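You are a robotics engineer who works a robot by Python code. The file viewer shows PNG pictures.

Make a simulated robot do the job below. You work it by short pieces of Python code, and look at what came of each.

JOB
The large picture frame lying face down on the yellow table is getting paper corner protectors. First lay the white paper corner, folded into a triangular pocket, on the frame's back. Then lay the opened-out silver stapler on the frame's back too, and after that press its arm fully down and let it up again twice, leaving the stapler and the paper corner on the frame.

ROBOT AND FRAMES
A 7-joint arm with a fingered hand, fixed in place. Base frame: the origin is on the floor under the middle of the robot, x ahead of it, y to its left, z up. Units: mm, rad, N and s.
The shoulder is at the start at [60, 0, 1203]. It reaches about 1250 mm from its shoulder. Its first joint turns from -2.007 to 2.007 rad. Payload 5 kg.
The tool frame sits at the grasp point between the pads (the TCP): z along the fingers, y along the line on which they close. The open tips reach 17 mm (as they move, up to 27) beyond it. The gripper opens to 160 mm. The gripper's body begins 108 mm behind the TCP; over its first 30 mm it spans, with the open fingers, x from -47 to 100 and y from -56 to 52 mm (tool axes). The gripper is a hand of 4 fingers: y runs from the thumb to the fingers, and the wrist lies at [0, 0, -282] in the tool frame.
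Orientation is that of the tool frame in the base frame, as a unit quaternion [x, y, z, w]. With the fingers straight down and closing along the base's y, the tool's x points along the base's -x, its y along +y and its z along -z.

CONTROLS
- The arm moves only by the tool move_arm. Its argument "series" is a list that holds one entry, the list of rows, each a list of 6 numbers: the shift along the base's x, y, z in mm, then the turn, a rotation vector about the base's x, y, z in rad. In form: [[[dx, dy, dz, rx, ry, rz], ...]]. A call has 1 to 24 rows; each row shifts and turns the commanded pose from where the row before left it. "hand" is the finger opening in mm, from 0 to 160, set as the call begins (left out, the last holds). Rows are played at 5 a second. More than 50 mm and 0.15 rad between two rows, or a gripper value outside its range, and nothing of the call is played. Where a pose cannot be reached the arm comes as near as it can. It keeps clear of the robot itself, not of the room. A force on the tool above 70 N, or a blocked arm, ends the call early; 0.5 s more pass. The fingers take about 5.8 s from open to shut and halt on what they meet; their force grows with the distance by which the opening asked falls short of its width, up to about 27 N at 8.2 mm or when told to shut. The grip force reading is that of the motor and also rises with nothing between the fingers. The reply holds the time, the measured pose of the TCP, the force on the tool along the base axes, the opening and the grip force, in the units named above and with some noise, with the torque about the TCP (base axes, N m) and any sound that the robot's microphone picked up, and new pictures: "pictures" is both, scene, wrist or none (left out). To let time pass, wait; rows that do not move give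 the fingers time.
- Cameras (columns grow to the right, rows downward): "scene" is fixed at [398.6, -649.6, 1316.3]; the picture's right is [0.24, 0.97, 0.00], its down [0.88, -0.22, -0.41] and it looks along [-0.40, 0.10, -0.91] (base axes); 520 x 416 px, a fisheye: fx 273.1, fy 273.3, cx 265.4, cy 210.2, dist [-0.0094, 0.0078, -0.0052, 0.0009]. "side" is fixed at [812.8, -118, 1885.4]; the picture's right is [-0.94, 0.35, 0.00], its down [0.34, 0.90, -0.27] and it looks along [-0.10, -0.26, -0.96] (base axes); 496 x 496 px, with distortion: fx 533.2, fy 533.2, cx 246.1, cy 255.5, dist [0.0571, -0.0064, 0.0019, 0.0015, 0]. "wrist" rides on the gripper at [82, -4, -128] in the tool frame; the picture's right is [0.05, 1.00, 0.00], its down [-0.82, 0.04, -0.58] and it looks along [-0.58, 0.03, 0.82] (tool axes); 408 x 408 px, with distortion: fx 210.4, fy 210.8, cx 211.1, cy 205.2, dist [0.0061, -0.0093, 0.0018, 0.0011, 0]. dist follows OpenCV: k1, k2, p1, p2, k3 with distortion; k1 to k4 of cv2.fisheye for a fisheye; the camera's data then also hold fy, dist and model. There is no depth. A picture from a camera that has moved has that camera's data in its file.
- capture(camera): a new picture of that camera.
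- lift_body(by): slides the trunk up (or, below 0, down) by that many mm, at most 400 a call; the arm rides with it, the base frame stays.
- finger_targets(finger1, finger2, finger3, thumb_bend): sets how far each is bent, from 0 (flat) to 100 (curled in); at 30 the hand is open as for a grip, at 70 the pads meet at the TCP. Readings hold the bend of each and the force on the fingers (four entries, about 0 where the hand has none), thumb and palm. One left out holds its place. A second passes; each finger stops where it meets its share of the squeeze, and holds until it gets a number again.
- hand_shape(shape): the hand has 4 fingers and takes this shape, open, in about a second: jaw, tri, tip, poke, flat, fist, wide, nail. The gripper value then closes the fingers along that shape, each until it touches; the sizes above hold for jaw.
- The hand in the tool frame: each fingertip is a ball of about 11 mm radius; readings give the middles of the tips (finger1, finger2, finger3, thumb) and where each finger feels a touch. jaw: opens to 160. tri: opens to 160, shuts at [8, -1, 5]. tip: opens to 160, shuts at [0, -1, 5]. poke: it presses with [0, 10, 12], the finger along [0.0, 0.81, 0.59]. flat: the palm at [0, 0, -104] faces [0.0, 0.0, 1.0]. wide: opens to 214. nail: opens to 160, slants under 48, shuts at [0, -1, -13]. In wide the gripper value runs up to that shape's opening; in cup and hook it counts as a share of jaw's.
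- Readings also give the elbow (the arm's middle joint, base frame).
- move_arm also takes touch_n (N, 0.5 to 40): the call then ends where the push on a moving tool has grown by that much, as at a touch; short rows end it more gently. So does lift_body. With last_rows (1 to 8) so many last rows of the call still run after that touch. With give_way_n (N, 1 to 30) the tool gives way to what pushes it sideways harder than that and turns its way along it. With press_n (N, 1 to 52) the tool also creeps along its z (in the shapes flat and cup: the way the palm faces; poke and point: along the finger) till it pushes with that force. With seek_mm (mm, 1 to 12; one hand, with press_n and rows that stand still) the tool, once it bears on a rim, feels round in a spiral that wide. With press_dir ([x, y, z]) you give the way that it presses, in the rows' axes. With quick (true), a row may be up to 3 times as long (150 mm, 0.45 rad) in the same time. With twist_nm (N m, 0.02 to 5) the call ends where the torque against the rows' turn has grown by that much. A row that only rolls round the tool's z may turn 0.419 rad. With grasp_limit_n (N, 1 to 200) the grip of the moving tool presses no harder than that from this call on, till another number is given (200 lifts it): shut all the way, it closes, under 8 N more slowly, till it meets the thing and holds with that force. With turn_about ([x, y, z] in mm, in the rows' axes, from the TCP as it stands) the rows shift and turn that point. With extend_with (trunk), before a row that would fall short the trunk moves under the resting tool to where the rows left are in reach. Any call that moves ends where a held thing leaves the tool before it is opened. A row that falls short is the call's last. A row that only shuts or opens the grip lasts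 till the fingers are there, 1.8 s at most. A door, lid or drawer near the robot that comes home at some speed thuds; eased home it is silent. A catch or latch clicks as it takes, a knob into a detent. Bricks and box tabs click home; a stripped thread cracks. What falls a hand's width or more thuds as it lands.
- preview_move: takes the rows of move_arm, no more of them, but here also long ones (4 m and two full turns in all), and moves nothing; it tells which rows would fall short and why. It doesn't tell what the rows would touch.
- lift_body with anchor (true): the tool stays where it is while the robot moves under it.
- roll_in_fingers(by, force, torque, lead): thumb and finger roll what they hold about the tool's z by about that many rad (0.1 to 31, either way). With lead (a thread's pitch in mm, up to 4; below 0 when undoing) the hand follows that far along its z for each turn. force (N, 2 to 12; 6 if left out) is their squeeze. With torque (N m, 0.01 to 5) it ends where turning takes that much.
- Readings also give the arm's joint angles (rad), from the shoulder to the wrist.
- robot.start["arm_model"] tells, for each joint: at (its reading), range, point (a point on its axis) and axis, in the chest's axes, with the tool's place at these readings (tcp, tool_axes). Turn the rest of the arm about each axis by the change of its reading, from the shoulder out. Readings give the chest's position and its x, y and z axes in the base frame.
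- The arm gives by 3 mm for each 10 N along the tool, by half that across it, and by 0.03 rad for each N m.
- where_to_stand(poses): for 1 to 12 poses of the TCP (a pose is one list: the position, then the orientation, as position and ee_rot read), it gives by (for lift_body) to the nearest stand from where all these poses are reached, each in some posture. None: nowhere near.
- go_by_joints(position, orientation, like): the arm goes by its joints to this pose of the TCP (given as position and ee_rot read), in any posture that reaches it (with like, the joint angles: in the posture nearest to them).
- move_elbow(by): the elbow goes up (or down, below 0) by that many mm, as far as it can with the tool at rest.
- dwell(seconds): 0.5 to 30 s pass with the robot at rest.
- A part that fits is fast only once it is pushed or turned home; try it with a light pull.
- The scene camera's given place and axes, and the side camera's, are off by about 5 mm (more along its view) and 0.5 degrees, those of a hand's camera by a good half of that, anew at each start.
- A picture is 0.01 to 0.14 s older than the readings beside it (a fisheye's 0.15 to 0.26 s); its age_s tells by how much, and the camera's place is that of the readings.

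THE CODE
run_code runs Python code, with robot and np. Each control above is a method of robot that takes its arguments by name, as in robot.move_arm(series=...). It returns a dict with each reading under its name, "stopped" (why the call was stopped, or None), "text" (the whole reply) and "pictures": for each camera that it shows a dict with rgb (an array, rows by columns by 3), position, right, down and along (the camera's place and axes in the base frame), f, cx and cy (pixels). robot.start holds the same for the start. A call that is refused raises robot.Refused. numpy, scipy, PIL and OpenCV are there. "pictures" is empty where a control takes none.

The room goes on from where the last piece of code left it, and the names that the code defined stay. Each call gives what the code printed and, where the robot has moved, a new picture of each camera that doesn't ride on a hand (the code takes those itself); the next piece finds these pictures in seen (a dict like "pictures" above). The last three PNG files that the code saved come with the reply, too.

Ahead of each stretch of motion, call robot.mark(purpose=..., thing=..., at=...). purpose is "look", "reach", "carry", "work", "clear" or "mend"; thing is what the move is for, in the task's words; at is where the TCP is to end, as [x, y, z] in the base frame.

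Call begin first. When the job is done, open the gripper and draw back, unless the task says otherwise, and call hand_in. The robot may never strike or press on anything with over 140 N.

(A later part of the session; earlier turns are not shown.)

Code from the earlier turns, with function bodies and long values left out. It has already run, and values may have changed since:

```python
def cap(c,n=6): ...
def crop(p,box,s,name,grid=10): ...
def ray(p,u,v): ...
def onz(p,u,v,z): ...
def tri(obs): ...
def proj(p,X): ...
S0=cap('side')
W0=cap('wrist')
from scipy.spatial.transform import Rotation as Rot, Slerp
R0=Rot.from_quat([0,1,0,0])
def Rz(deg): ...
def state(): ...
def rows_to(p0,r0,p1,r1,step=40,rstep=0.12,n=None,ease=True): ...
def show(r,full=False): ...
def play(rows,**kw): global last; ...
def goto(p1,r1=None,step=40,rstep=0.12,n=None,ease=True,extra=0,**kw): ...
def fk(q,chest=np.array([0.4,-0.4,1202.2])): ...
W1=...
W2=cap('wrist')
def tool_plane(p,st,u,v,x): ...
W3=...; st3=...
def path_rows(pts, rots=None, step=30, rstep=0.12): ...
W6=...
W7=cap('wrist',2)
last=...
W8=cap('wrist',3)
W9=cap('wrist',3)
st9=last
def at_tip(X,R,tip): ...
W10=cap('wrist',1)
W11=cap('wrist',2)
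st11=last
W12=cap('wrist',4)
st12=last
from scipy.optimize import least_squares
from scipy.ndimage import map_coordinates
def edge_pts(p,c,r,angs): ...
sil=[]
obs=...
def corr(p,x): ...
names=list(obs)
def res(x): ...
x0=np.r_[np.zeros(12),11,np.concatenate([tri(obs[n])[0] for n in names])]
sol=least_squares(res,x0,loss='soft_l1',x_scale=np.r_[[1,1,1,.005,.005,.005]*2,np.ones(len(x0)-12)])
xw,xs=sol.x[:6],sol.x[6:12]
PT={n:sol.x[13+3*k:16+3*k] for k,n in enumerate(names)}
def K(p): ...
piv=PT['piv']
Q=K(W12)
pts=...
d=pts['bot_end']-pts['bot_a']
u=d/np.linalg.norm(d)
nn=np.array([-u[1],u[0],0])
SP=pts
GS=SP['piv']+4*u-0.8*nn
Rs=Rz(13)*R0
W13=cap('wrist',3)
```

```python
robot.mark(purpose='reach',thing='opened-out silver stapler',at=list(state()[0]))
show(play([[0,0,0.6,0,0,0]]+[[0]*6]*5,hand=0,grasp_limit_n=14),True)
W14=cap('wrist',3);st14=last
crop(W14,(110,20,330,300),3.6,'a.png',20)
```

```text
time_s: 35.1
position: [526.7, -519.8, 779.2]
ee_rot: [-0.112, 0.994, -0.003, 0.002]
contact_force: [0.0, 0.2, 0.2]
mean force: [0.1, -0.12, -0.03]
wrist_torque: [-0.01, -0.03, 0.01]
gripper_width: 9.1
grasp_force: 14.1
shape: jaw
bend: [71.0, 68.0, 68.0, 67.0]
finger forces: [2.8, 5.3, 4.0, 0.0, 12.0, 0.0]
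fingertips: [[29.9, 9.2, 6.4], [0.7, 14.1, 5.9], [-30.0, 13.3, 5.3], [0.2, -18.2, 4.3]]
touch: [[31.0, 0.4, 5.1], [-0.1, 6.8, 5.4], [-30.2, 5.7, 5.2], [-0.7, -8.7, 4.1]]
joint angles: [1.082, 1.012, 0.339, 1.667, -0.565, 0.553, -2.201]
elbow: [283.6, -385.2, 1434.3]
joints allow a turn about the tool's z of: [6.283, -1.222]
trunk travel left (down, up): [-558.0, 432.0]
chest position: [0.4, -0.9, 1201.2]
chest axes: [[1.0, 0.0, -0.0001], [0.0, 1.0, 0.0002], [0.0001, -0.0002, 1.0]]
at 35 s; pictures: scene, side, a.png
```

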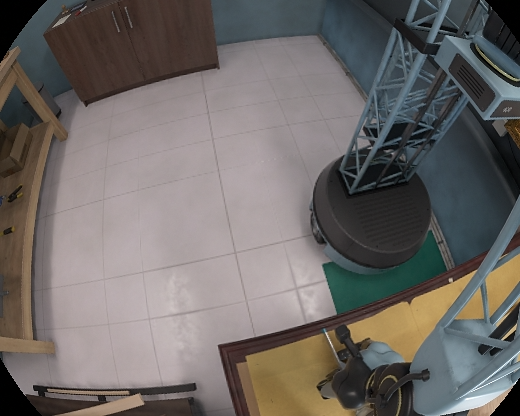

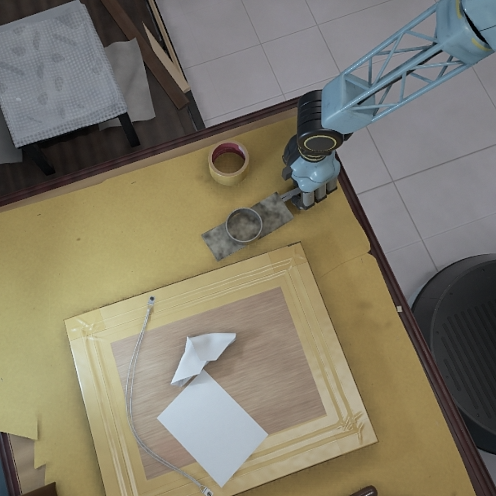

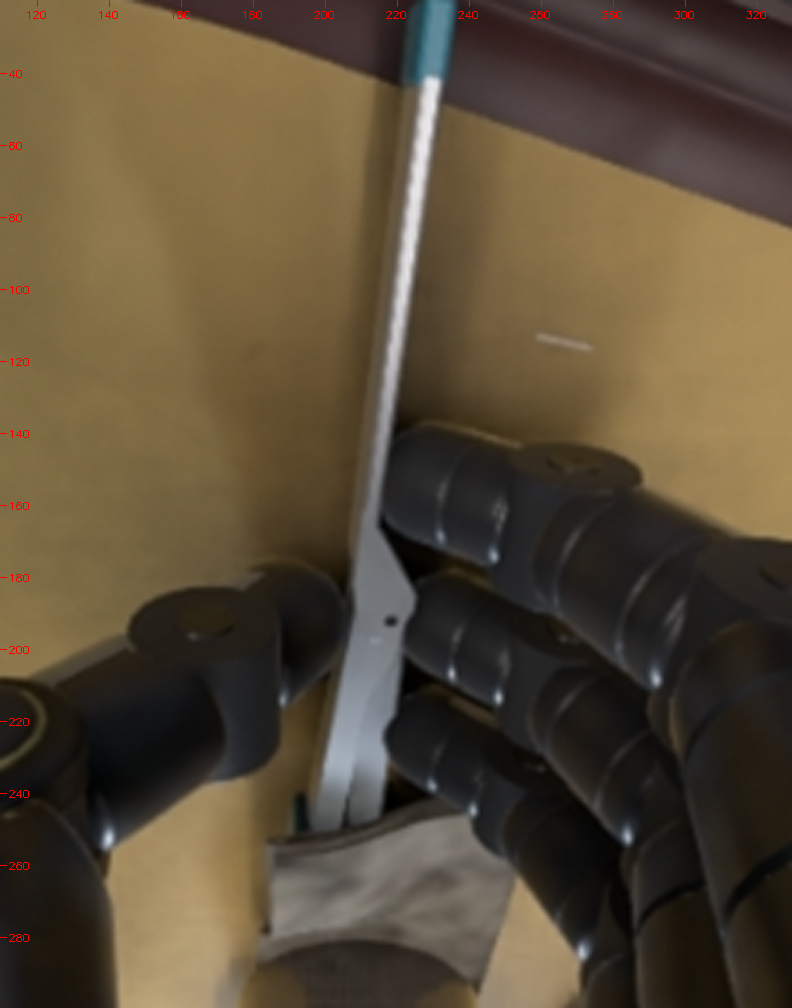

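```python
robot.mark(purpose='carry',thing='opened-out silver stapler',at=[730,-170,802])
p,R=state()
show(goto(p-48*u+[0,0,1.0],step=8),True)
W15=cap('wrist',3);st15=last;S15=cap('side',3)
crop(W15,(130,140,300,320),5.5,'a.png',10)
crop(S15,(190,140,360,280),6,'b.png',10)
```

```text
time_s: 37.1
position: [479.7, -530.5, 780.3]
ee_rot: [-0.112, 0.994, -0.003, 0.002]
contact_force: [-0.1, 0.4, -0.2]
wrist_torque: [0.01, -0.01, 0.05]
gripper_width: 8.8
grasp_force: 14.0
shape: jaw
bend: [70.0, 68.0, 68.0, 67.0]
finger forces: [2.7, 5.2, 4.4, 0.0, 12.1, 0.0]
fingertips: [[29.9, 9.2, 6.4], [0.7, 14.1, 5.9], [-30.0, 13.3, 5.3], [0.2, -18.2, 4.3]]
touch: [[30.9, 1.2, 6.5], [0.0, 7.1, 5.8], [-30.3, 5.9, 5.9], [-0.8, -8.1, 4.5]]
joint angles: [1.147, 0.986, 0.33, 1.735, -0.583, 0.511, -2.236]
elbow: [253.8, -394.6, 1441.5]
joints allow a turn about the tool's z of: [6.283, -1.222]
trunk travel left (down, up): [-558.0, 432.0]
chest position: [0.4, -0.9, 1201.2]
chest axes: [[1.0, 0.0, -0.0001], [0.0, 1.0, 0.0002], [0.0001, -0.0002, 1.0]]
at 37 s; pictures: scene, side, a.png, b.png
```

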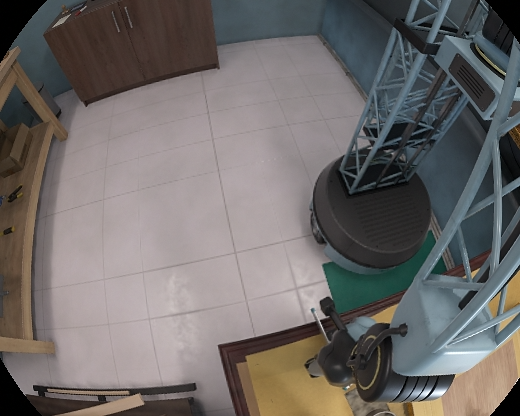

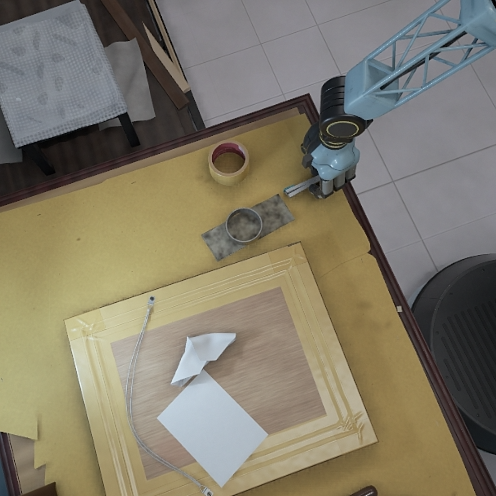

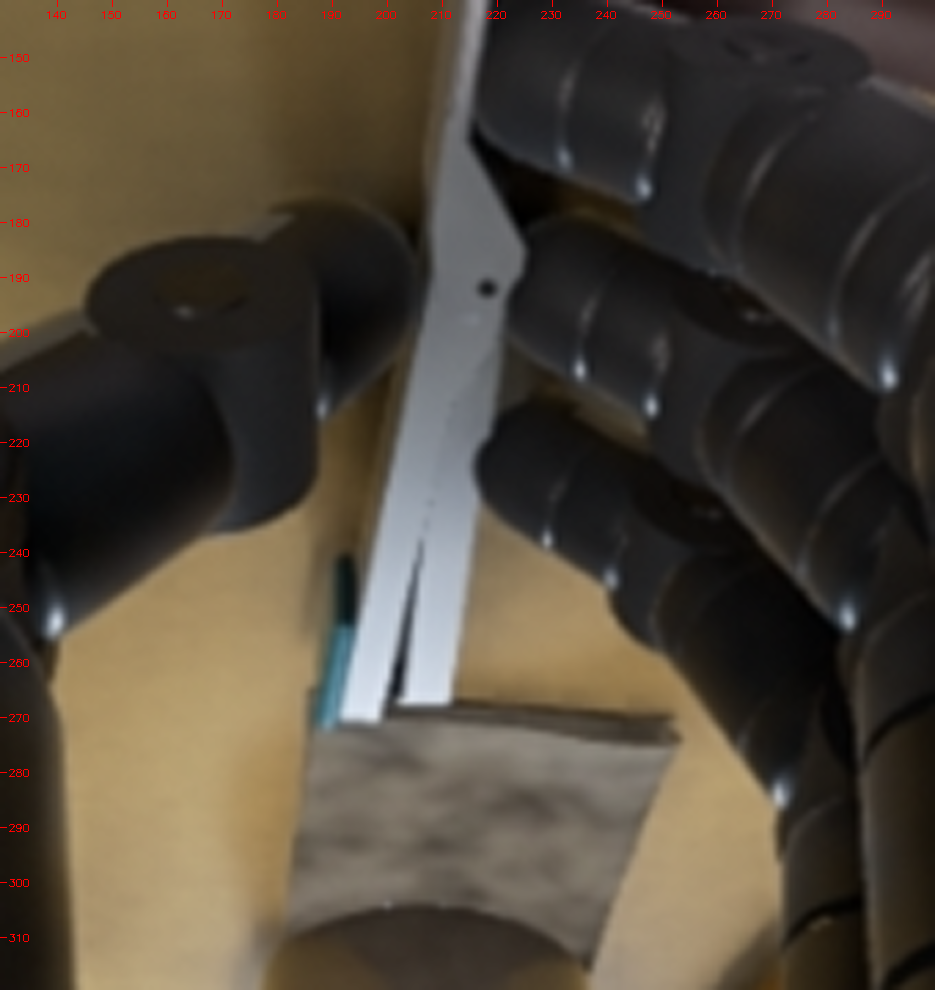

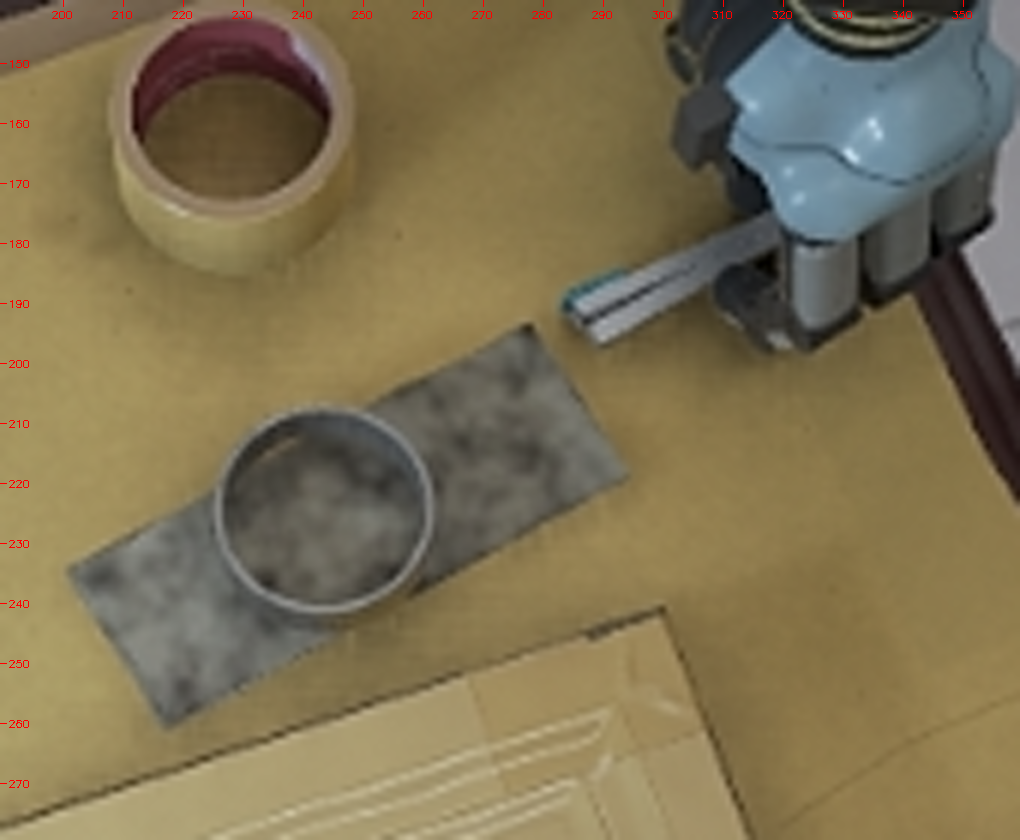

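```python
p,R=state()
Rt=Rz(58)*R0
T=np.array([738,-203,801.])
rows=path_rows([p,p+[0,2,25],p+[14,28,55],T+[-28,-35,35],T+[-3,-4,24],T+[0,0,8]],[R,R,R,Rt,Rt,Rt],step=32)
t=robot.preview_move(series=[rows])['text'];print(t,len(rows))
if 'would fall short' not in t:
    robot.mark(purpose='carry',thing='opened-out silver stapler',at=list(T))
    show(play(rows))
    show(play([[0,0,-2,0,0,0]]*8,touch_n=2.5),True)
    W16=cap('wrist',3);st16=last;S16=cap('side',3)
    crop(W16,(0,0,408,408),2.5,'a.png',20)
```

```text
every row is in reach
fingertips at the last pose, as now bent (base frame): [[714.0, -223.0, 804.0], [725.0, -194.0, 803.0], [742.0, -169.0, 803.0], [753.0, -212.0, 805.0]] 17
{'time_s': 40.9, 'position': [739.8, -202.4, 808.9], 'ee_rot': [-0.485, 0.875, 0.0, -0.001], 'contact_force': [-0.4, -0.1, -0.3], 'wrist_torque': [-0.03, 0.02, -0.01], 'gripper_width': 8.7, 'grasp_force': 14.0, 'finger forces': [2.5, 5.6, 4.3, 0.0, 12.3, 0.0], 'fingertips': [[29.9, 9.2, 6.4], [0.7, 14.1, 5.9], [-30.0, 13.3, 5.3], [0.2, -18.2, 4.3]], 'joint angles': [0.644, 1.025, 0.51, 1.642, -0.733, 0.675, -2.332], 'stopped': None}
time_s: 42.5
position: [739.3, -203.9, 801.0]
ee_rot: [-0.485, 0.875, 0.0, -0.001]
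contact_force: [-0.8, 0.1, 0.8]
wrist_torque: [0.0, -0.05, 0.04]
gripper_width: 8.8
grasp_force: 14.6
shape: jaw
bend: [70.0, 68.0, 69.0, 67.0]
finger forces: [2.5, 6.3, 4.2, 0.1, 12.9, 0.0]
fingertips: [[30.1, 9.6, 7.7], [0.7, 14.1, 5.9], [-30.0, 13.3, 5.3], [0.2, -18.2, 4.3]]
touch: [[31.1, 0.7, 6.0], [-0.4, 6.3, 6.3], [-30.4, 4.9, 5.3], [-1.0, -8.4, 3.4]]
joint angles: [0.642, 1.033, 0.504, 1.641, -0.737, 0.667, -2.33]
elbow: [432.7, -252.6, 1425.5]
joints allow a turn about the tool's z of: [6.283, -0.873]
trunk travel left (down, up): [-558.0, 432.0]
chest position: [0.3, -0.7, 1201.2]
chest axes: [[1.0, 0.0, 0.0], [0.0, 1.0, 0.0001], [0.0, -0.0001, 1.0]]
stopped in row 6: the force on the tool changed by as much as was asked; the commanded pose now lies on the row's line, as far along as the tool got
at 43 s; pictures: scene, side, a.png
```

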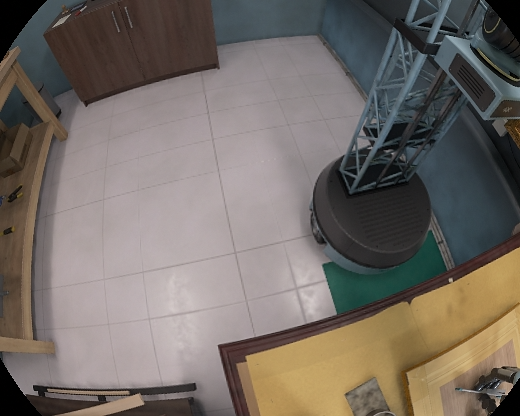

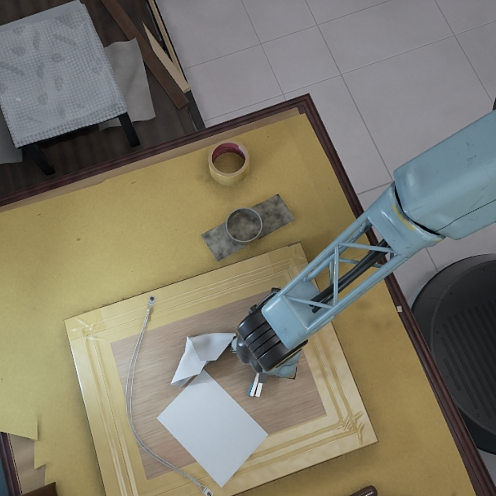

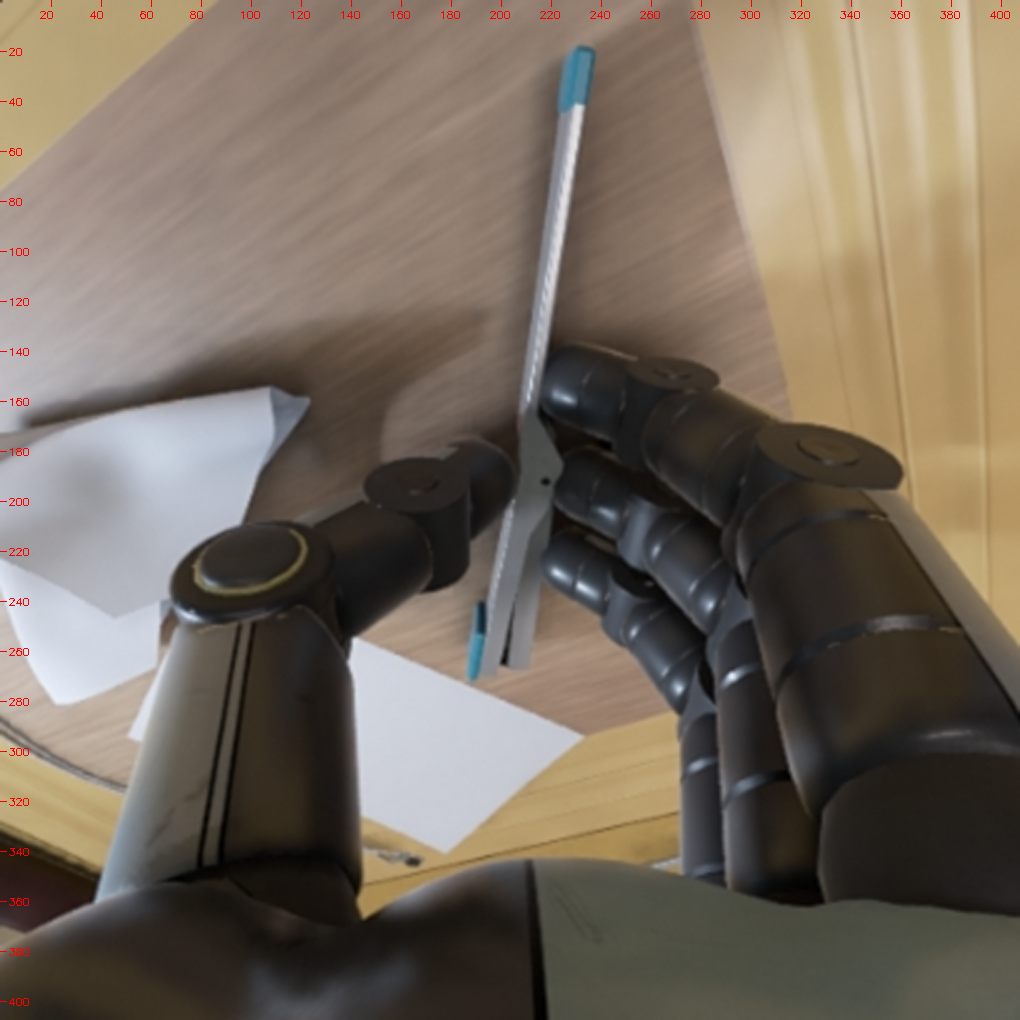

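```python
p,R=state()
robot.mark(purpose='clear',thing='opened-out silver stapler',at=list(p+[0,0,26]))
show(play([[0,0,0.5,0,0,0]]+[[0]*6]*4+[[0,0,d,0,0,0] for d in (3,6,7,6,3.5)],hand=40),True)
W17=cap('wrist',4);st17=last;S17=cap('side',4);C17=cap('scene',4)
crop(W17,(150,10,300,280),3.8,'a.png',10)
crop(S17,(225,350,305,420),12,'b.png',10)
crop(C17,(440,350,520,416),12,'c.png',10)
```

```text
time_s: 46.1
position: [738.4, -200.2, 827.5]
ee_rot: [-0.485, 0.875, 0.0, 0.0]
contact_force: [0.1, -1.0, -0.2]
wrist_torque: [-0.02, 0.01, 0.0]
gripper_width: 40.2
grasp_force: 0.1
shape: jaw
bend: [60.0, 60.0, 60.0, 60.0]
finger forces: [0.0, 0.1, 0.1, 0.0, 0.0, 0.0]
fingertips: [[29.8, 30.0, 6.7], [1.0, 29.8, 6.3], [-29.7, 30.4, 6.7], [-0.3, -33.1, 3.9]]
joint angles: [0.654, 0.995, 0.524, 1.656, -0.719, 0.691, -2.339]
elbow: [422.8, -252.0, 1443.4]
joints allow a turn about the tool's z of: [6.283, -0.873]
trunk travel left (down, up): [-558.0, 432.0]
chest position: [0.4, -0.6, 1201.2]
chest axes: [[1.0, 0.0, -0.0001], [0.0, 1.0, 0.0], [0.0001, 0.0, 1.0]]
at 46 s; pictures: scene, side, a.png, b.png, c.png
```

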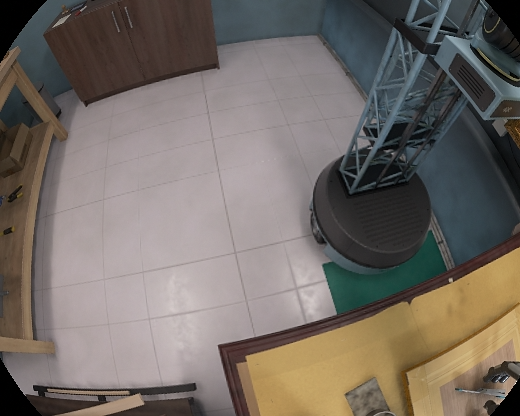

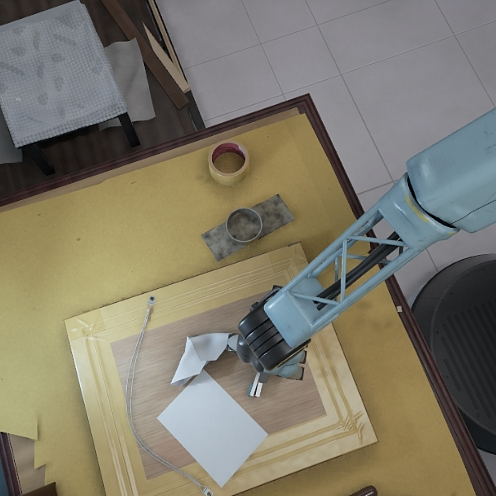

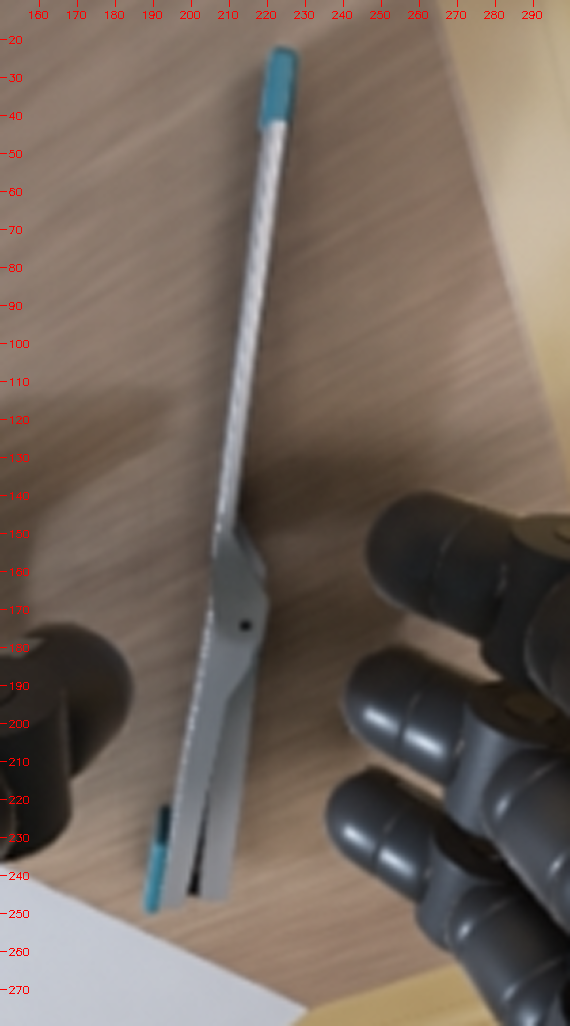

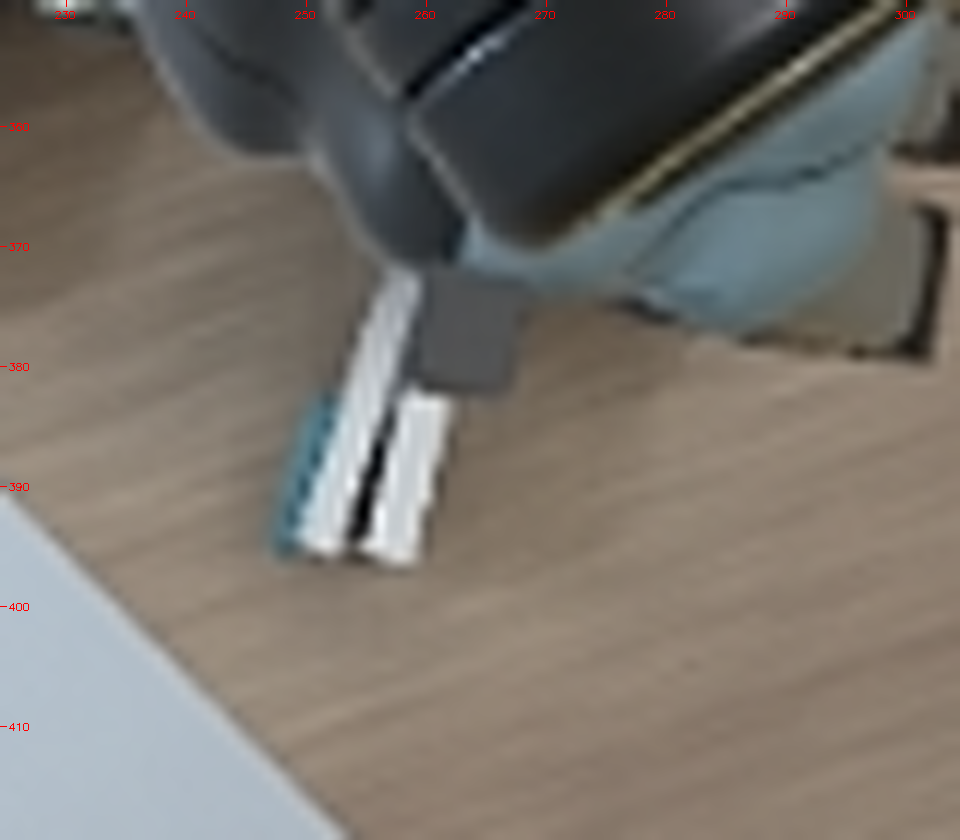

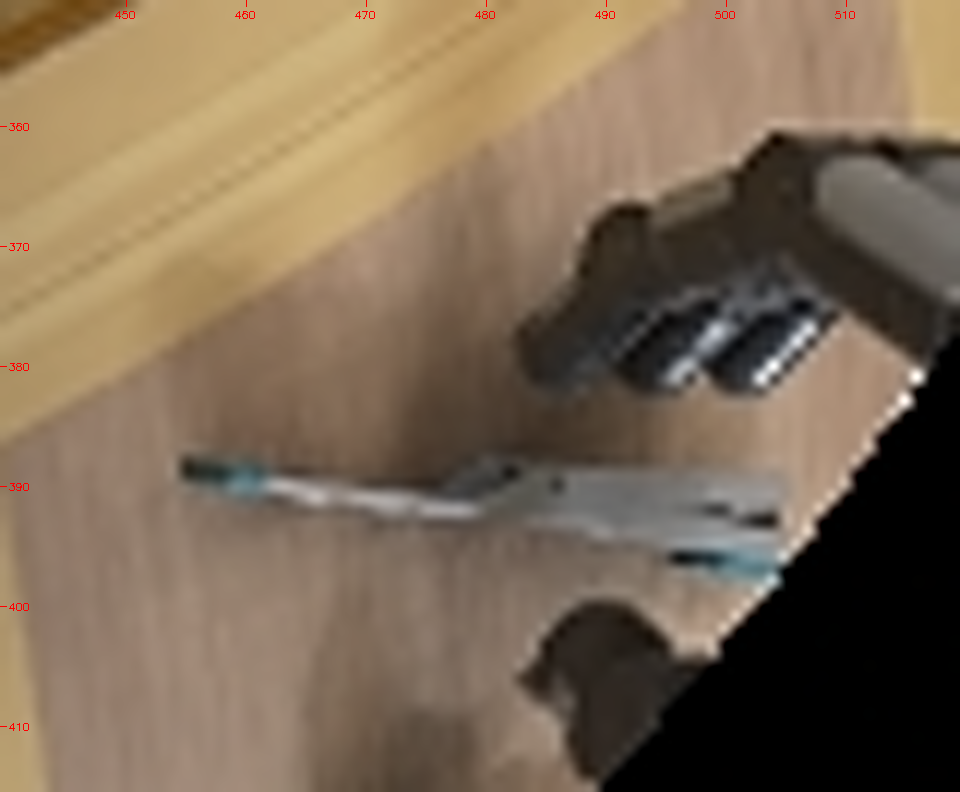

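```python
obs['piv']+= [(W13,216.6,191)]
obs['staple2']+=[(W13,267,113.5)]
obs['p4']=[(S0,268.5,434),(W16,233.5,293.3)]
obs['p3']=[(S0,221.5,487.5),(W16,178,341)]
names=list(obs)
zk={'staple':761.3,'staple2':761.3,'yc':761,'p1':783.3,'p2':783.3,'i2':783,'i3':783}
def res2(x):
    return np.r_[res(x),[(x[15+3*names.index(n)]-z)/0.7 for n,z in zk.items()]]
x0=np.r_[np.zeros(12),11,np.concatenate([tri(obs[n])[0] for n in names])]
sol=least_squares(res2,x0,x_scale=np.r_[[1,1,1,.005,.005,.005]*2,np.ones(len(x0)-12)])
xw,xs=sol.x[:6],sol.x[6:12];print(xw*[1,1,1,1e3,1e3,1e3],xs*[1,1,1,1e3,1e3,1e3],sol.x[12],np.sqrt(np.mean(sol.fun**2)))
PT={n:sol.x[13+3*k:16+3*k] for k,n in enumerate(names)}
for n in names: print(n,PT[n])
Wd=PT['piv'][2]-761
# check against the grip: stapler faces in the tool frame while held
Rr=Rot.from_quat(st16['ee_rot'])
for uv in [(217.8,191.8),(207.5,192),(224.3,192)]:
    print('held',Rr.inv().apply(onz(K(W16),*uv,783+Wd)-st16['position']))
Q=K(W17)
pts={n:onz(Q,a,b,783+Wd) for n,(a,b) in dict(piv=(214.1,174),tealend=(224.7,22),br=(220.2,168),top_piv=(205,174),bot_a=(218,186),bot_end=(209.8,246.5),arm_end=(195,248.7),pad_end=(189.7,249.7),pad0=(191.3,232)).items()}
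d=pts['bot_end']-pts['bot_a'];print('mag yaw',np.degrees(np.arctan2(d[1],d[0])))
d2=pts['piv']-pts['tealend'];print('base yaw',np.degrees(np.arctan2(d2[1],d2[0])))
u=d/np.linalg.norm(d);nn=np.array([-u[1],u[0],0])
for n,X in pts.items(): print(n,X,round((X-pts['piv'])@u,1),round((X-pts['piv'])@nn,1))
SP=pts
print(tri([(K(S17),259.3,396.7),(Q,209.8,246.5)]))
```

```text
[-2.148 -1.56   0.076 -1.705 -1.041 -0.203] [-0.215  0.714 -2.397  1.626 -1.051  1.07 ] 11.076042554097391 0.9235768287419057
apex [ 924.717 -519.095  794.59 ]
tipA [ 831.592 -528.956  794.049]
tipB [ 920.128 -422.008  792.362]
hook [ 922.259 -394.789  789.358]
c2 [1104.192 -418.15   787.235]
i2 [1029.533 -338.315  782.376]
p2 [ 984.872 -165.986  783.031]
p1 [ 867.272 -220.637  783.235]
i3 [669.15  -54.148 782.691]
piv [ 522.171 -519.022  779.062]
teal [ 435.397 -540.451  779.829]
fc [ 583.092 -399.714  788.311]
yc [ 447.328 -699.598  761.137]
staple [ 549.965 -673.065  761.073]
staple2 [ 467.561 -501.206  761.399]
p4 [790.861 -59.834 782.312]
p3 [907.877  -3.968 791.463]
held [ 3.098  2.301 -0.054]
held [ 2.548 -4.965 -0.062]
held [ 3.176  6.903 -0.049]
mag yaw 55.34671131461286
base yaw 57.93456814225105
piv [ 736.987 -205.736  801.062] 0.0 0.0
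tealend [ 687.107 -285.359  801.062] -93.9 -4.2
br [ 730.197 -208.045  801.062] -5.8 4.3
top_piv [ 743.457 -209.315  801.062] 0.7 -7.4
bot_a [ 739.466 -194.287  801.062] 10.8 4.5
bot_end [ 780.903 -134.34   801.062] 83.7 4.5
arm_end [ 796.137 -138.978  801.062] 88.5 -10.7
pad_end [ 801.831 -140.39   801.062] 90.6 -16.2
pad0 [ 786.975 -160.884  801.062] 65.3 -15.6
(array([ 782.442, -130.818,  797.449]), [0.4, 0.4])
at 46 s; pictures: none, as the robot has not moved
```

```python
Rr=Rz(56)*R0
def thumb(st=None):
    st=st or last
    return Rot.from_quat(st['ee_rot']).apply(st['fingertips'][3])+np.array(st['position'])
def loc(X): return np.array([(X-SP['piv'])@u,(X-SP['piv'])@nn,X[2]-783])
th=np.array([-0.1,-33,3.9])
X0=SP['piv']+4*u-0.7*nn;X0[2]=812
tg=at_tip(X0,Rr,th)
robot.mark(purpose='reach',thing='opened-out silver stapler',at=list(tg))
p,R=state()
show(goto(tg+[0,0,5],Rr,step=10));print(loc(thumb()))
p,R=state();e=tg-p;e[2]=0
show(play([[e[0],e[1],-1,0,0,0]]+[[0,0,-1,0,0,0]]*9,touch_n=2),True);print(loc(thumb()))
W18=cap('wrist',3);st18=last
crop(W18,(110,110,280,280),6,'a.png',10)
```

```text
{'time_s': 47.4, 'position': [713.5, -187.5, 820.8], 'ee_rot': [-0.471, 0.882, 0.001, -0.002], 'contact_force': [-0.4, -0.6, -0.1], 'wrist_torque': [0.0, -0.01, -0.01], 'gripper_width': 40.2, 'grasp_force': 0.0, 'finger forces': [0.1, 0.1, 0.0, 0.0, 0.0, 0.1], 'fingertips': [[29.8, 30.0, 6.7], [1.0, 29.8, 6.3], [-29.7, 30.4, 6.7], [-0.3, -33.1, 3.9]], 'joint angles': [0.642, 0.967, 0.497, 1.737, -0.728, 0.634, -2.271], 'stopped': None}
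[ 2.432 -3.387 33.778]
time_s: 48.8
position: [710.2, -183.4, 819.1]
ee_rot: [-0.471, 0.882, 0.001, -0.002]
contact_force: [0.9, -0.1, 1.0]
wrist_torque: [-0.01, -0.03, 0.01]
gripper_width: 40.2
grasp_force: 0.1
shape: jaw
bend: [60.0, 60.0, 60.0, 60.0]
finger forces: [0.1, 0.1, 0.1, 0.0, 0.5, 0.0]
fingertips: [[29.8, 30.0, 6.7], [1.0, 29.8, 6.3], [-29.7, 30.4, 6.7], [-0.3, -33.1, 3.9]]
touch: [-, -, -, [-1.9, -36.7, 19.0]]
joint angles: [0.635, 0.967, 0.496, 1.742, -0.73, 0.628, -2.262]
elbow: [420.8, -238.7, 1456.0]
joints allow a turn about the tool's z of: [6.283, -1.047]
trunk travel left (down, up): [-558.0, 432.0]
chest position: [0.4, -0.7, 1201.2]
chest axes: [[1.0, 0.0, -0.0001], [0.0, 1.0, 0.0001], [0.0001, -0.0001, 1.0]]
stopped in row 4: the force on the tool changed by as much as was asked; the commanded pose now lies on the row's line, as far along as the tool got
[ 3.928  1.658 32.078]
at 49 s; pictures: scene, side, a.png
```

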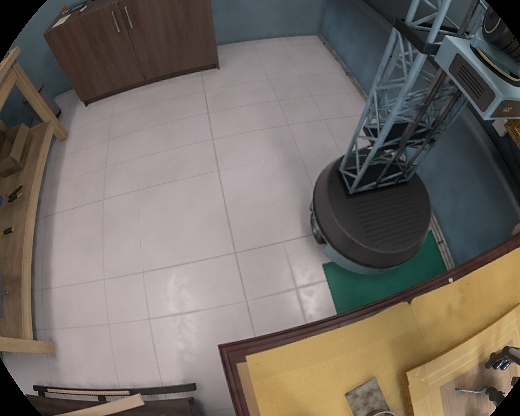

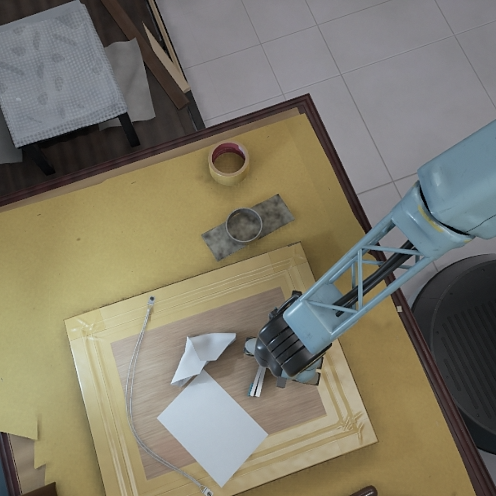

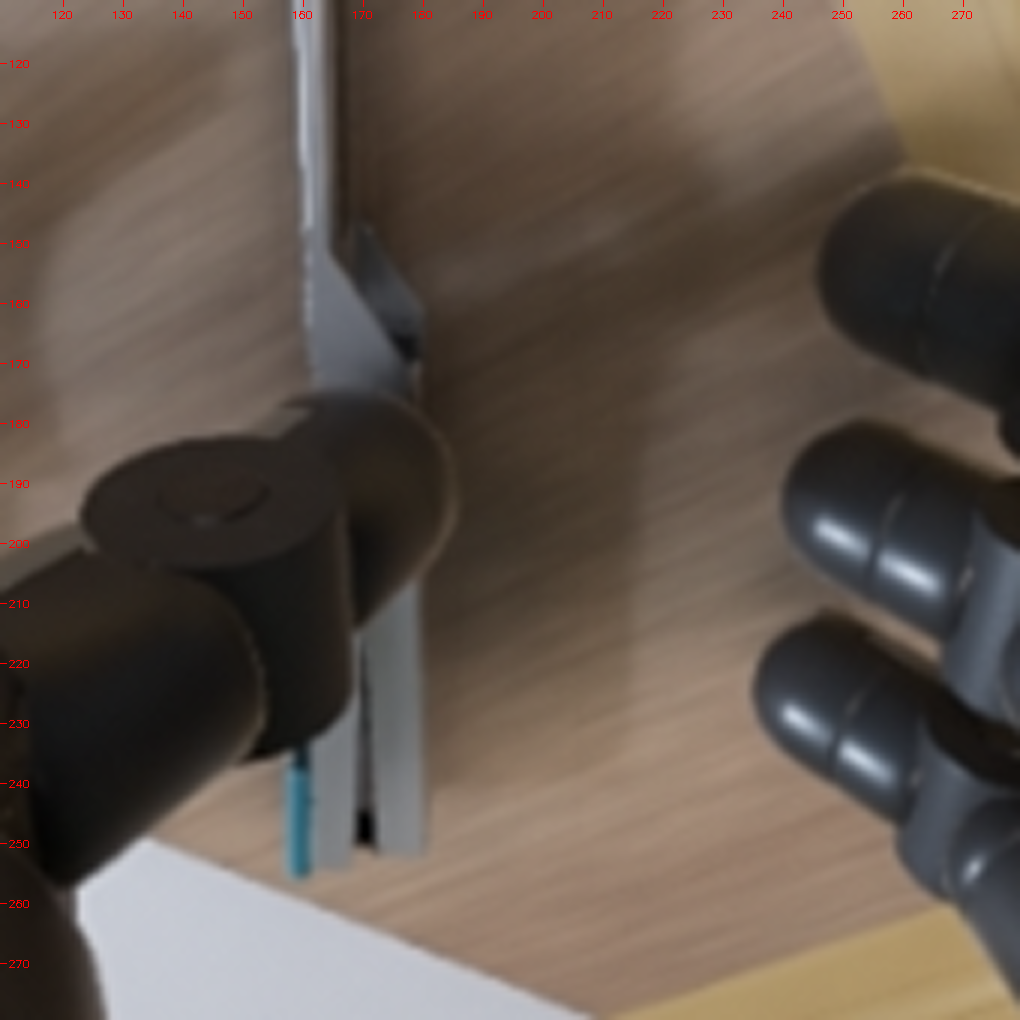

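```python
p,R=state()
robot.mark(purpose='work',thing='opened-out silver stapler',at=list(p+24*nn))
show(play([[0]*6]*3,press_n=3),True);print(loc(thumb()))
W19=cap('wrist',3);st19=last
q=dict(W19);q['rgb']=(255*(W19['rgb']/255.)**0.6).astype(np.uint8)
crop(q,(120,130,220,270),7,'a.png',10)
```

```text
time_s: 49.8
position: [711.8, -183.2, 818.5]
ee_rot: [-0.471, 0.882, -0.001, 0.0]
contact_force: [-0.7, 0.4, 3.3]
mean force: [0.01, -0.41, 2.72]
wrist_torque: [-0.06, -0.13, -0.01]
gripper_width: 40.0
grasp_force: 0.0
shape: jaw
bend: [60.0, 60.0, 60.0, 60.0]
finger forces: [0.1, 0.0, 0.0, 0.1, 3.5, 0.0]
fingertips: [[29.8, 30.0, 6.7], [1.0, 29.8, 6.3], [-29.7, 30.4, 6.7], [0.6, -32.9, 4.7]]
touch: [-, -, -, [-1.1, -35.8, 17.5]]
joint angles: [0.634, 0.965, 0.492, 1.744, -0.731, 0.625, -2.26]
elbow: [420.8, -238.7, 1456.0]
joints allow a turn about the tool's z of: [6.283, -1.047]
trunk travel left (down, up): [-558.0, 432.0]
chest position: [0.3, -0.7, 1201.2]
chest axes: [[1.0, 0.0, 0.0], [0.0, 1.0, 0.0], [0.0, 0.0, 1.0]]
[ 4.106  0.62  30.859]
at 50 s; pictures: scene, side, a.png
```

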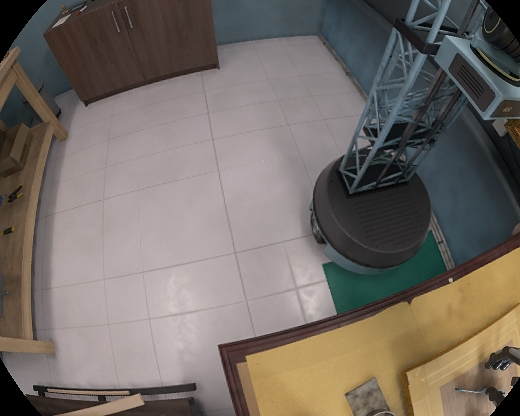

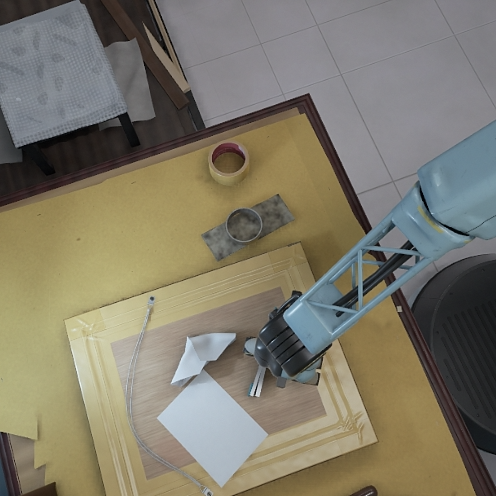

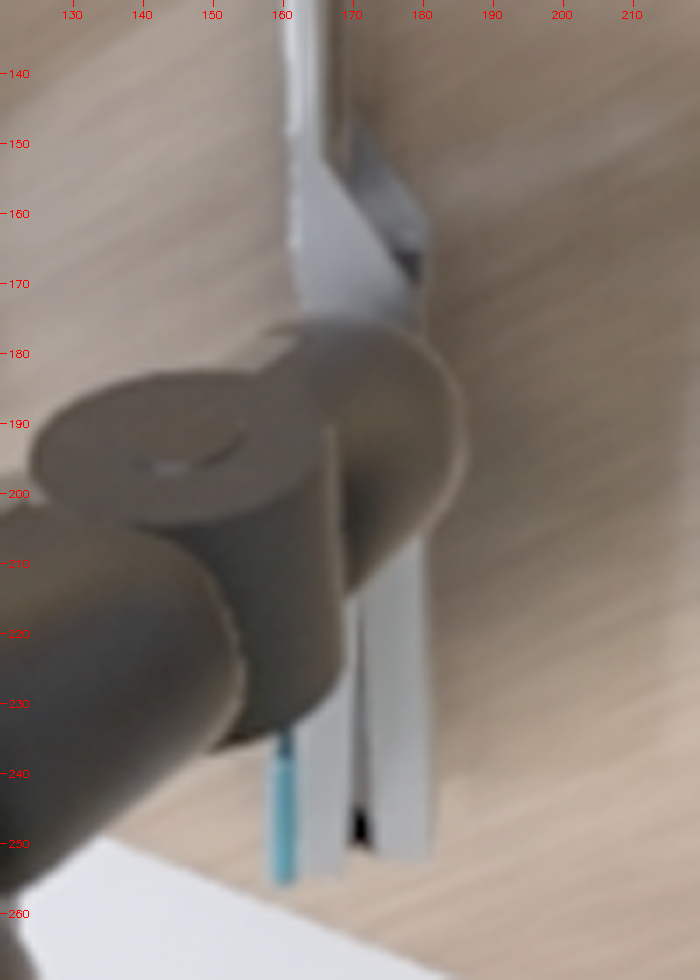

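```python
def hz(s): return np.interp(s,[0,4,8.5,11.8,17.9,21.4,24.6,28],[0,1.2,2.2,2.4,1.6,0.2,-1.8,-4.5])
def roll_rows(s0,s1,n):
    s=np.linspace(s0,s1,n+1)
    return [[float(nn[0]*a),float(nn[1]*a),float(b),0,0,0] for a,b in zip(np.diff(s),np.diff(hz(s)))]
show(play(roll_rows(0,12,7),press_n=3),True);print(loc(thumb()))
W20=cap('wrist',2);st20=last
crop(W20,(110,10,280,280),3.8,'a.png',10)
```

```text
time_s: 51.5
position: [701.3, -176.6, 817.6]
ee_rot: [-0.471, 0.882, 0.0, -0.001]
contact_force: [0.0, -0.1, -0.6]
wrist_torque: [0.0, -0.05, 0.0]
gripper_width: 38.7
grasp_force: 0.0
shape: jaw
bend: [60.0, 60.0, 60.0, 61.0]
finger forces: [0.0, 0.0, 0.1, 0.0, 0.0, 0.1]
fingertips: [[29.8, 30.0, 6.7], [1.0, 29.8, 6.3], [-29.7, 30.4, 6.7], [0.6, -32.9, 4.7]]
joint angles: [0.63, 0.951, 0.487, 1.777, -0.737, 0.606, -2.243]
elbow: [417.9, -234.9, 1459.8]
joints allow a turn about the tool's z of: [6.283, -1.047]
trunk travel left (down, up): [-558.0, 432.0]
chest position: [0.4, -0.6, 1201.2]
chest axes: [[1.0, 0.0, -0.0001], [0.0, 1.0, 0.0], [0.0001, 0.0, 1.0]]
[ 3.56  13.023 29.87 ]
at 52 s; pictures: scene, side, a.png
```

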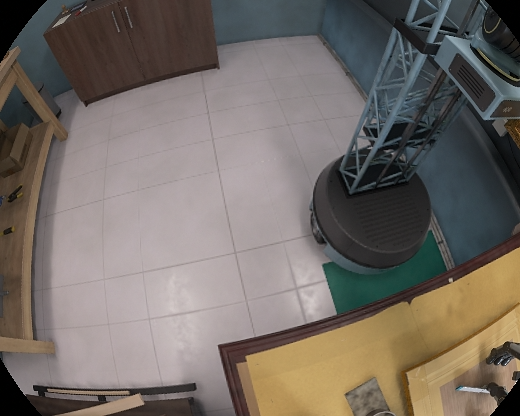

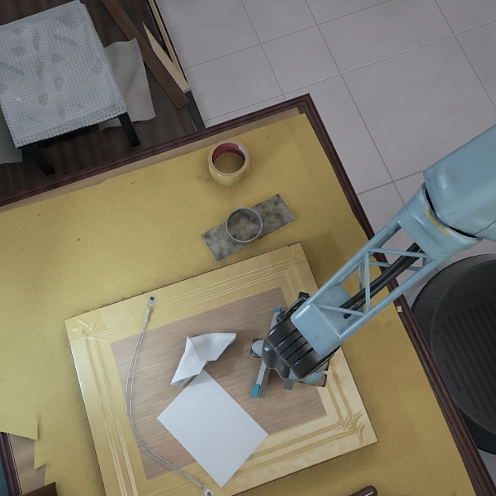

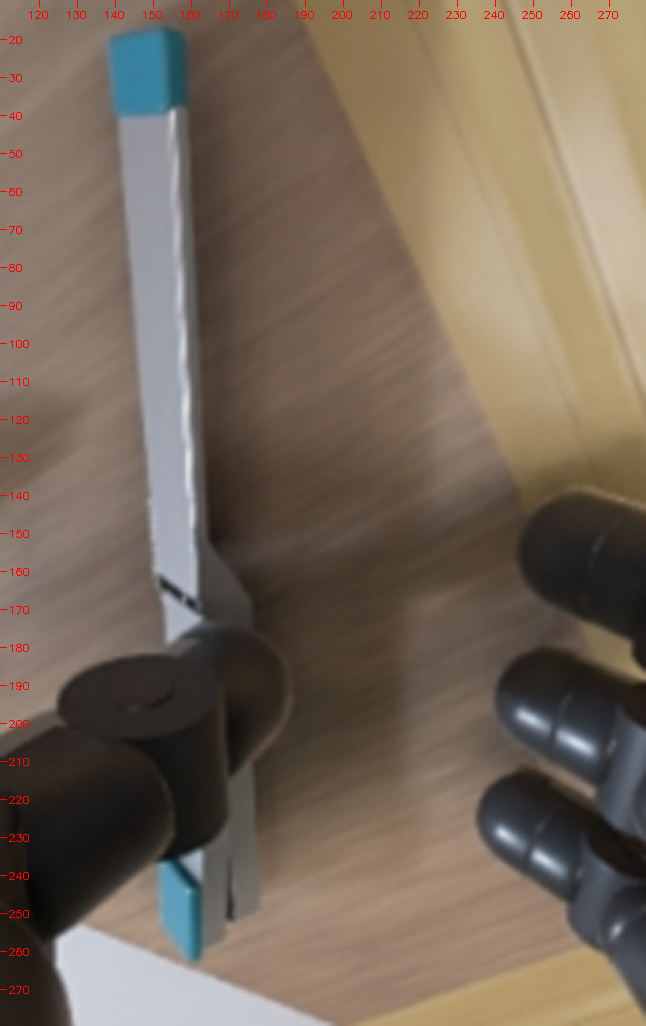

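```python
W21=cap('wrist',3);S21=cap('side',3);C21=cap('scene',3)
crop(W21,(110,10,280,280),3.8,'a.png',10)
crop(S21,(225,295,325,415),8,'b.png',10)
crop(C21,(440,350,520,416),12,'c.png',10)
```

```text
at 52 s; pictures: a.png, b.png, c.png
```

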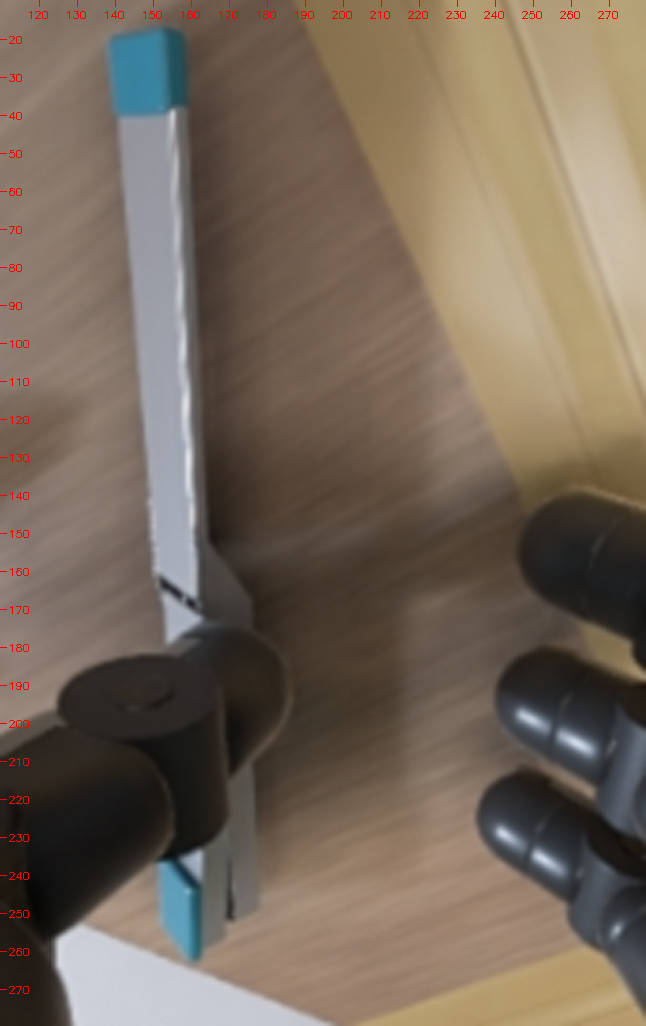

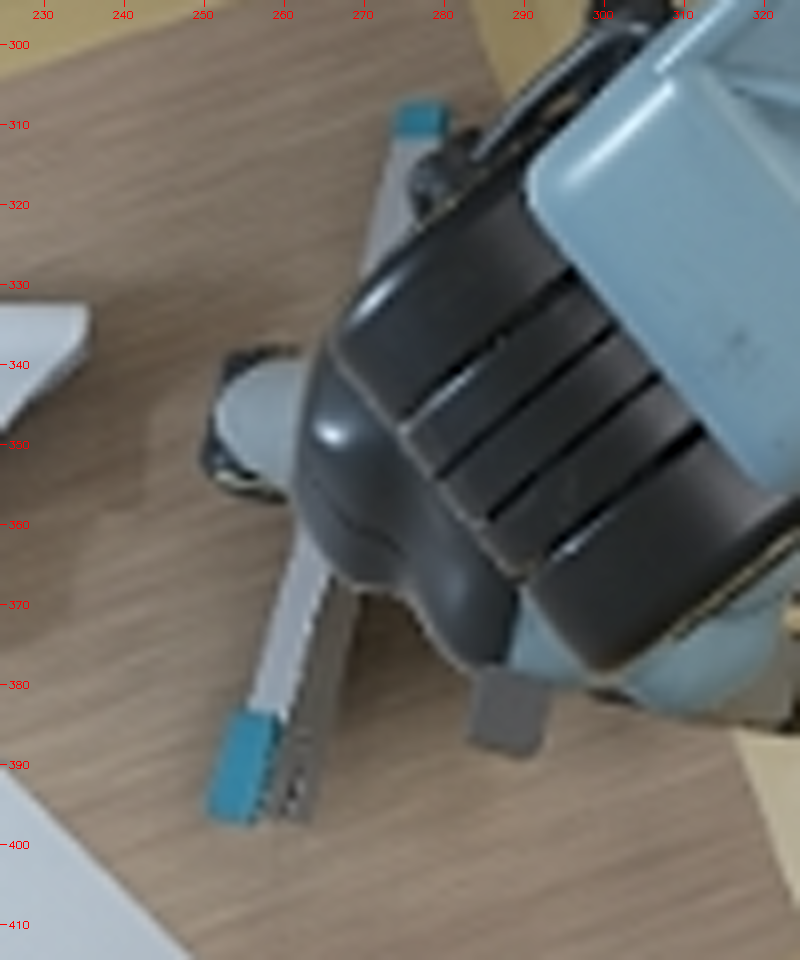

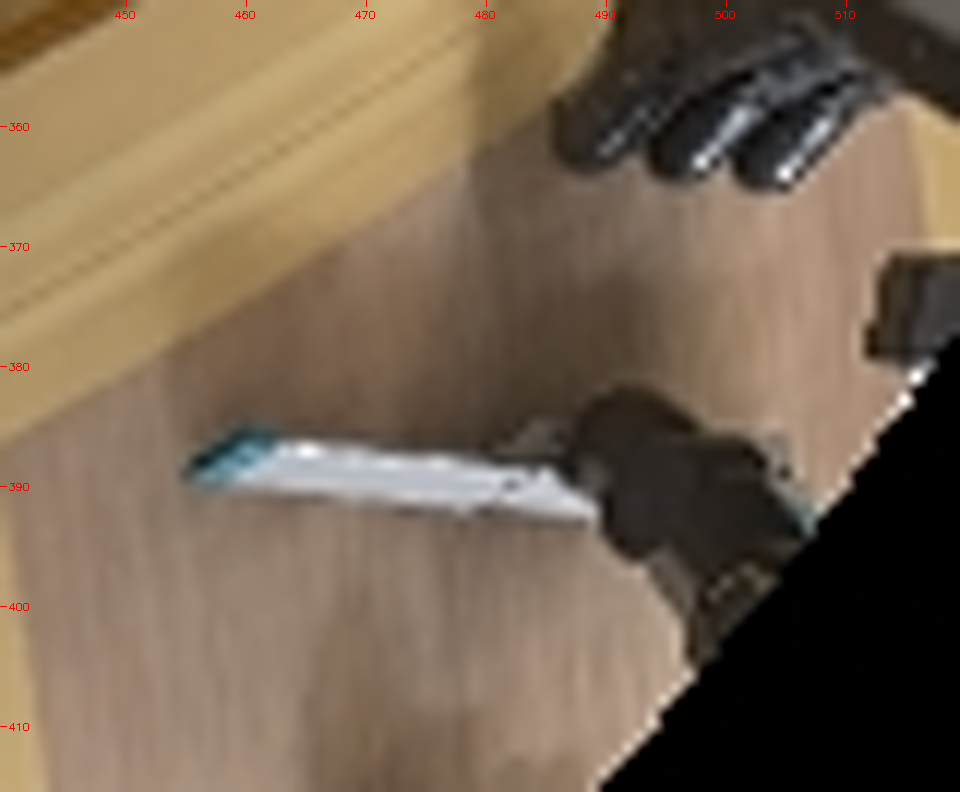

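```python
# body coordinates: (along, toward magazine underside, across; upper side at +w/2)
def body(b,x):
    Rb=Rot.from_euler('ZYX',[x[3],x[4],-x[5]])
    l=Rb.apply(b)+x[:3]
    return np.r_[SP['piv'][:2],783]+l[0]*u+l[1]*nn+[0,0,l[2]]
Qw,Qs=K(W21),K(S21)
def mk(w,wp): return [(Qw,(-93.9,-7.2,-w/2),(138.3,20)),(Qw,(-93.9,-7.2,w/2),(153.8,16.5)),(Qw,(83.7,4.5,w/2-1),(177.7,248.5)),(Qw,(90.6,-18,wp/2),(160.5,262.5)),(Qw,(90.6,-18,-wp/2),(152,255)),(Qw,(-5.8,4.3,w/2),(176,170)),
 (Qw,(-5,-7.6,w/2),(162,169)),(Qw,(-5,-7.6,-w/2),(151,162)),
 (Qs,(90.6,-18,-wp/2),(250.3,396.5)),(Qs,(90.6,-18,wp/2),(256,397.5)),(Qs,(83.7,4.5,w/2-1),(263,397)),(Qs,(-93.9,-7.2,-w/2),(274.3,307)),(Qs,(-93.9,-7.2,w/2),(280,307.3))]
def rs(x): return np.concatenate([proj(q,body(b,x))[0]-uv for q,b,uv in mk(x[6],x[7])])
s=least_squares(rs,[0,8,9,0,0,0.9,18,17],loss='soft_l1');x=s.x;print(x[:3],np.degrees(x[3:6]),x[6:],s.fun.round(1))
for b in [(4,4.5,-x[6]/2),(4,4.5,x[6]/2),(4,-7.5,x[6]/2),(4,-7.5,-x[6]/2)]: print(b,loc(body(b,x)))
print(loc(thumb()))
```

```text
[0.75  5.368 4.385] [ 0.386 -2.601 43.012] [17.334 14.449] [-0.  -0.3 -0.2 -0.   0.6 -0.8 -1.2  0.6 -0.3 -0.2  0.  -4.3  1.1  1.1
  0.4  1.1 -0.2 -0.2 -0.9 -0.3  1.  -0.8 -0.8  1.5 -0.5  1.1]
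(4, 4.5, np.float64(-8.66715977453004)) [ 5.19   2.776 -4.831]
(4, 4.5, np.float64(8.66715977453004)) [ 4.535 14.597  7.831]
(4, -7.5, np.float64(8.66715977453004)) [ 4.223  5.82  16.008]
(4, -7.5, np.float64(-8.66715977453004)) [ 4.878 -6.     3.346]
[ 3.56  13.023 29.87 ]
at 52 s; pictures: none, as the robot has not moved
```

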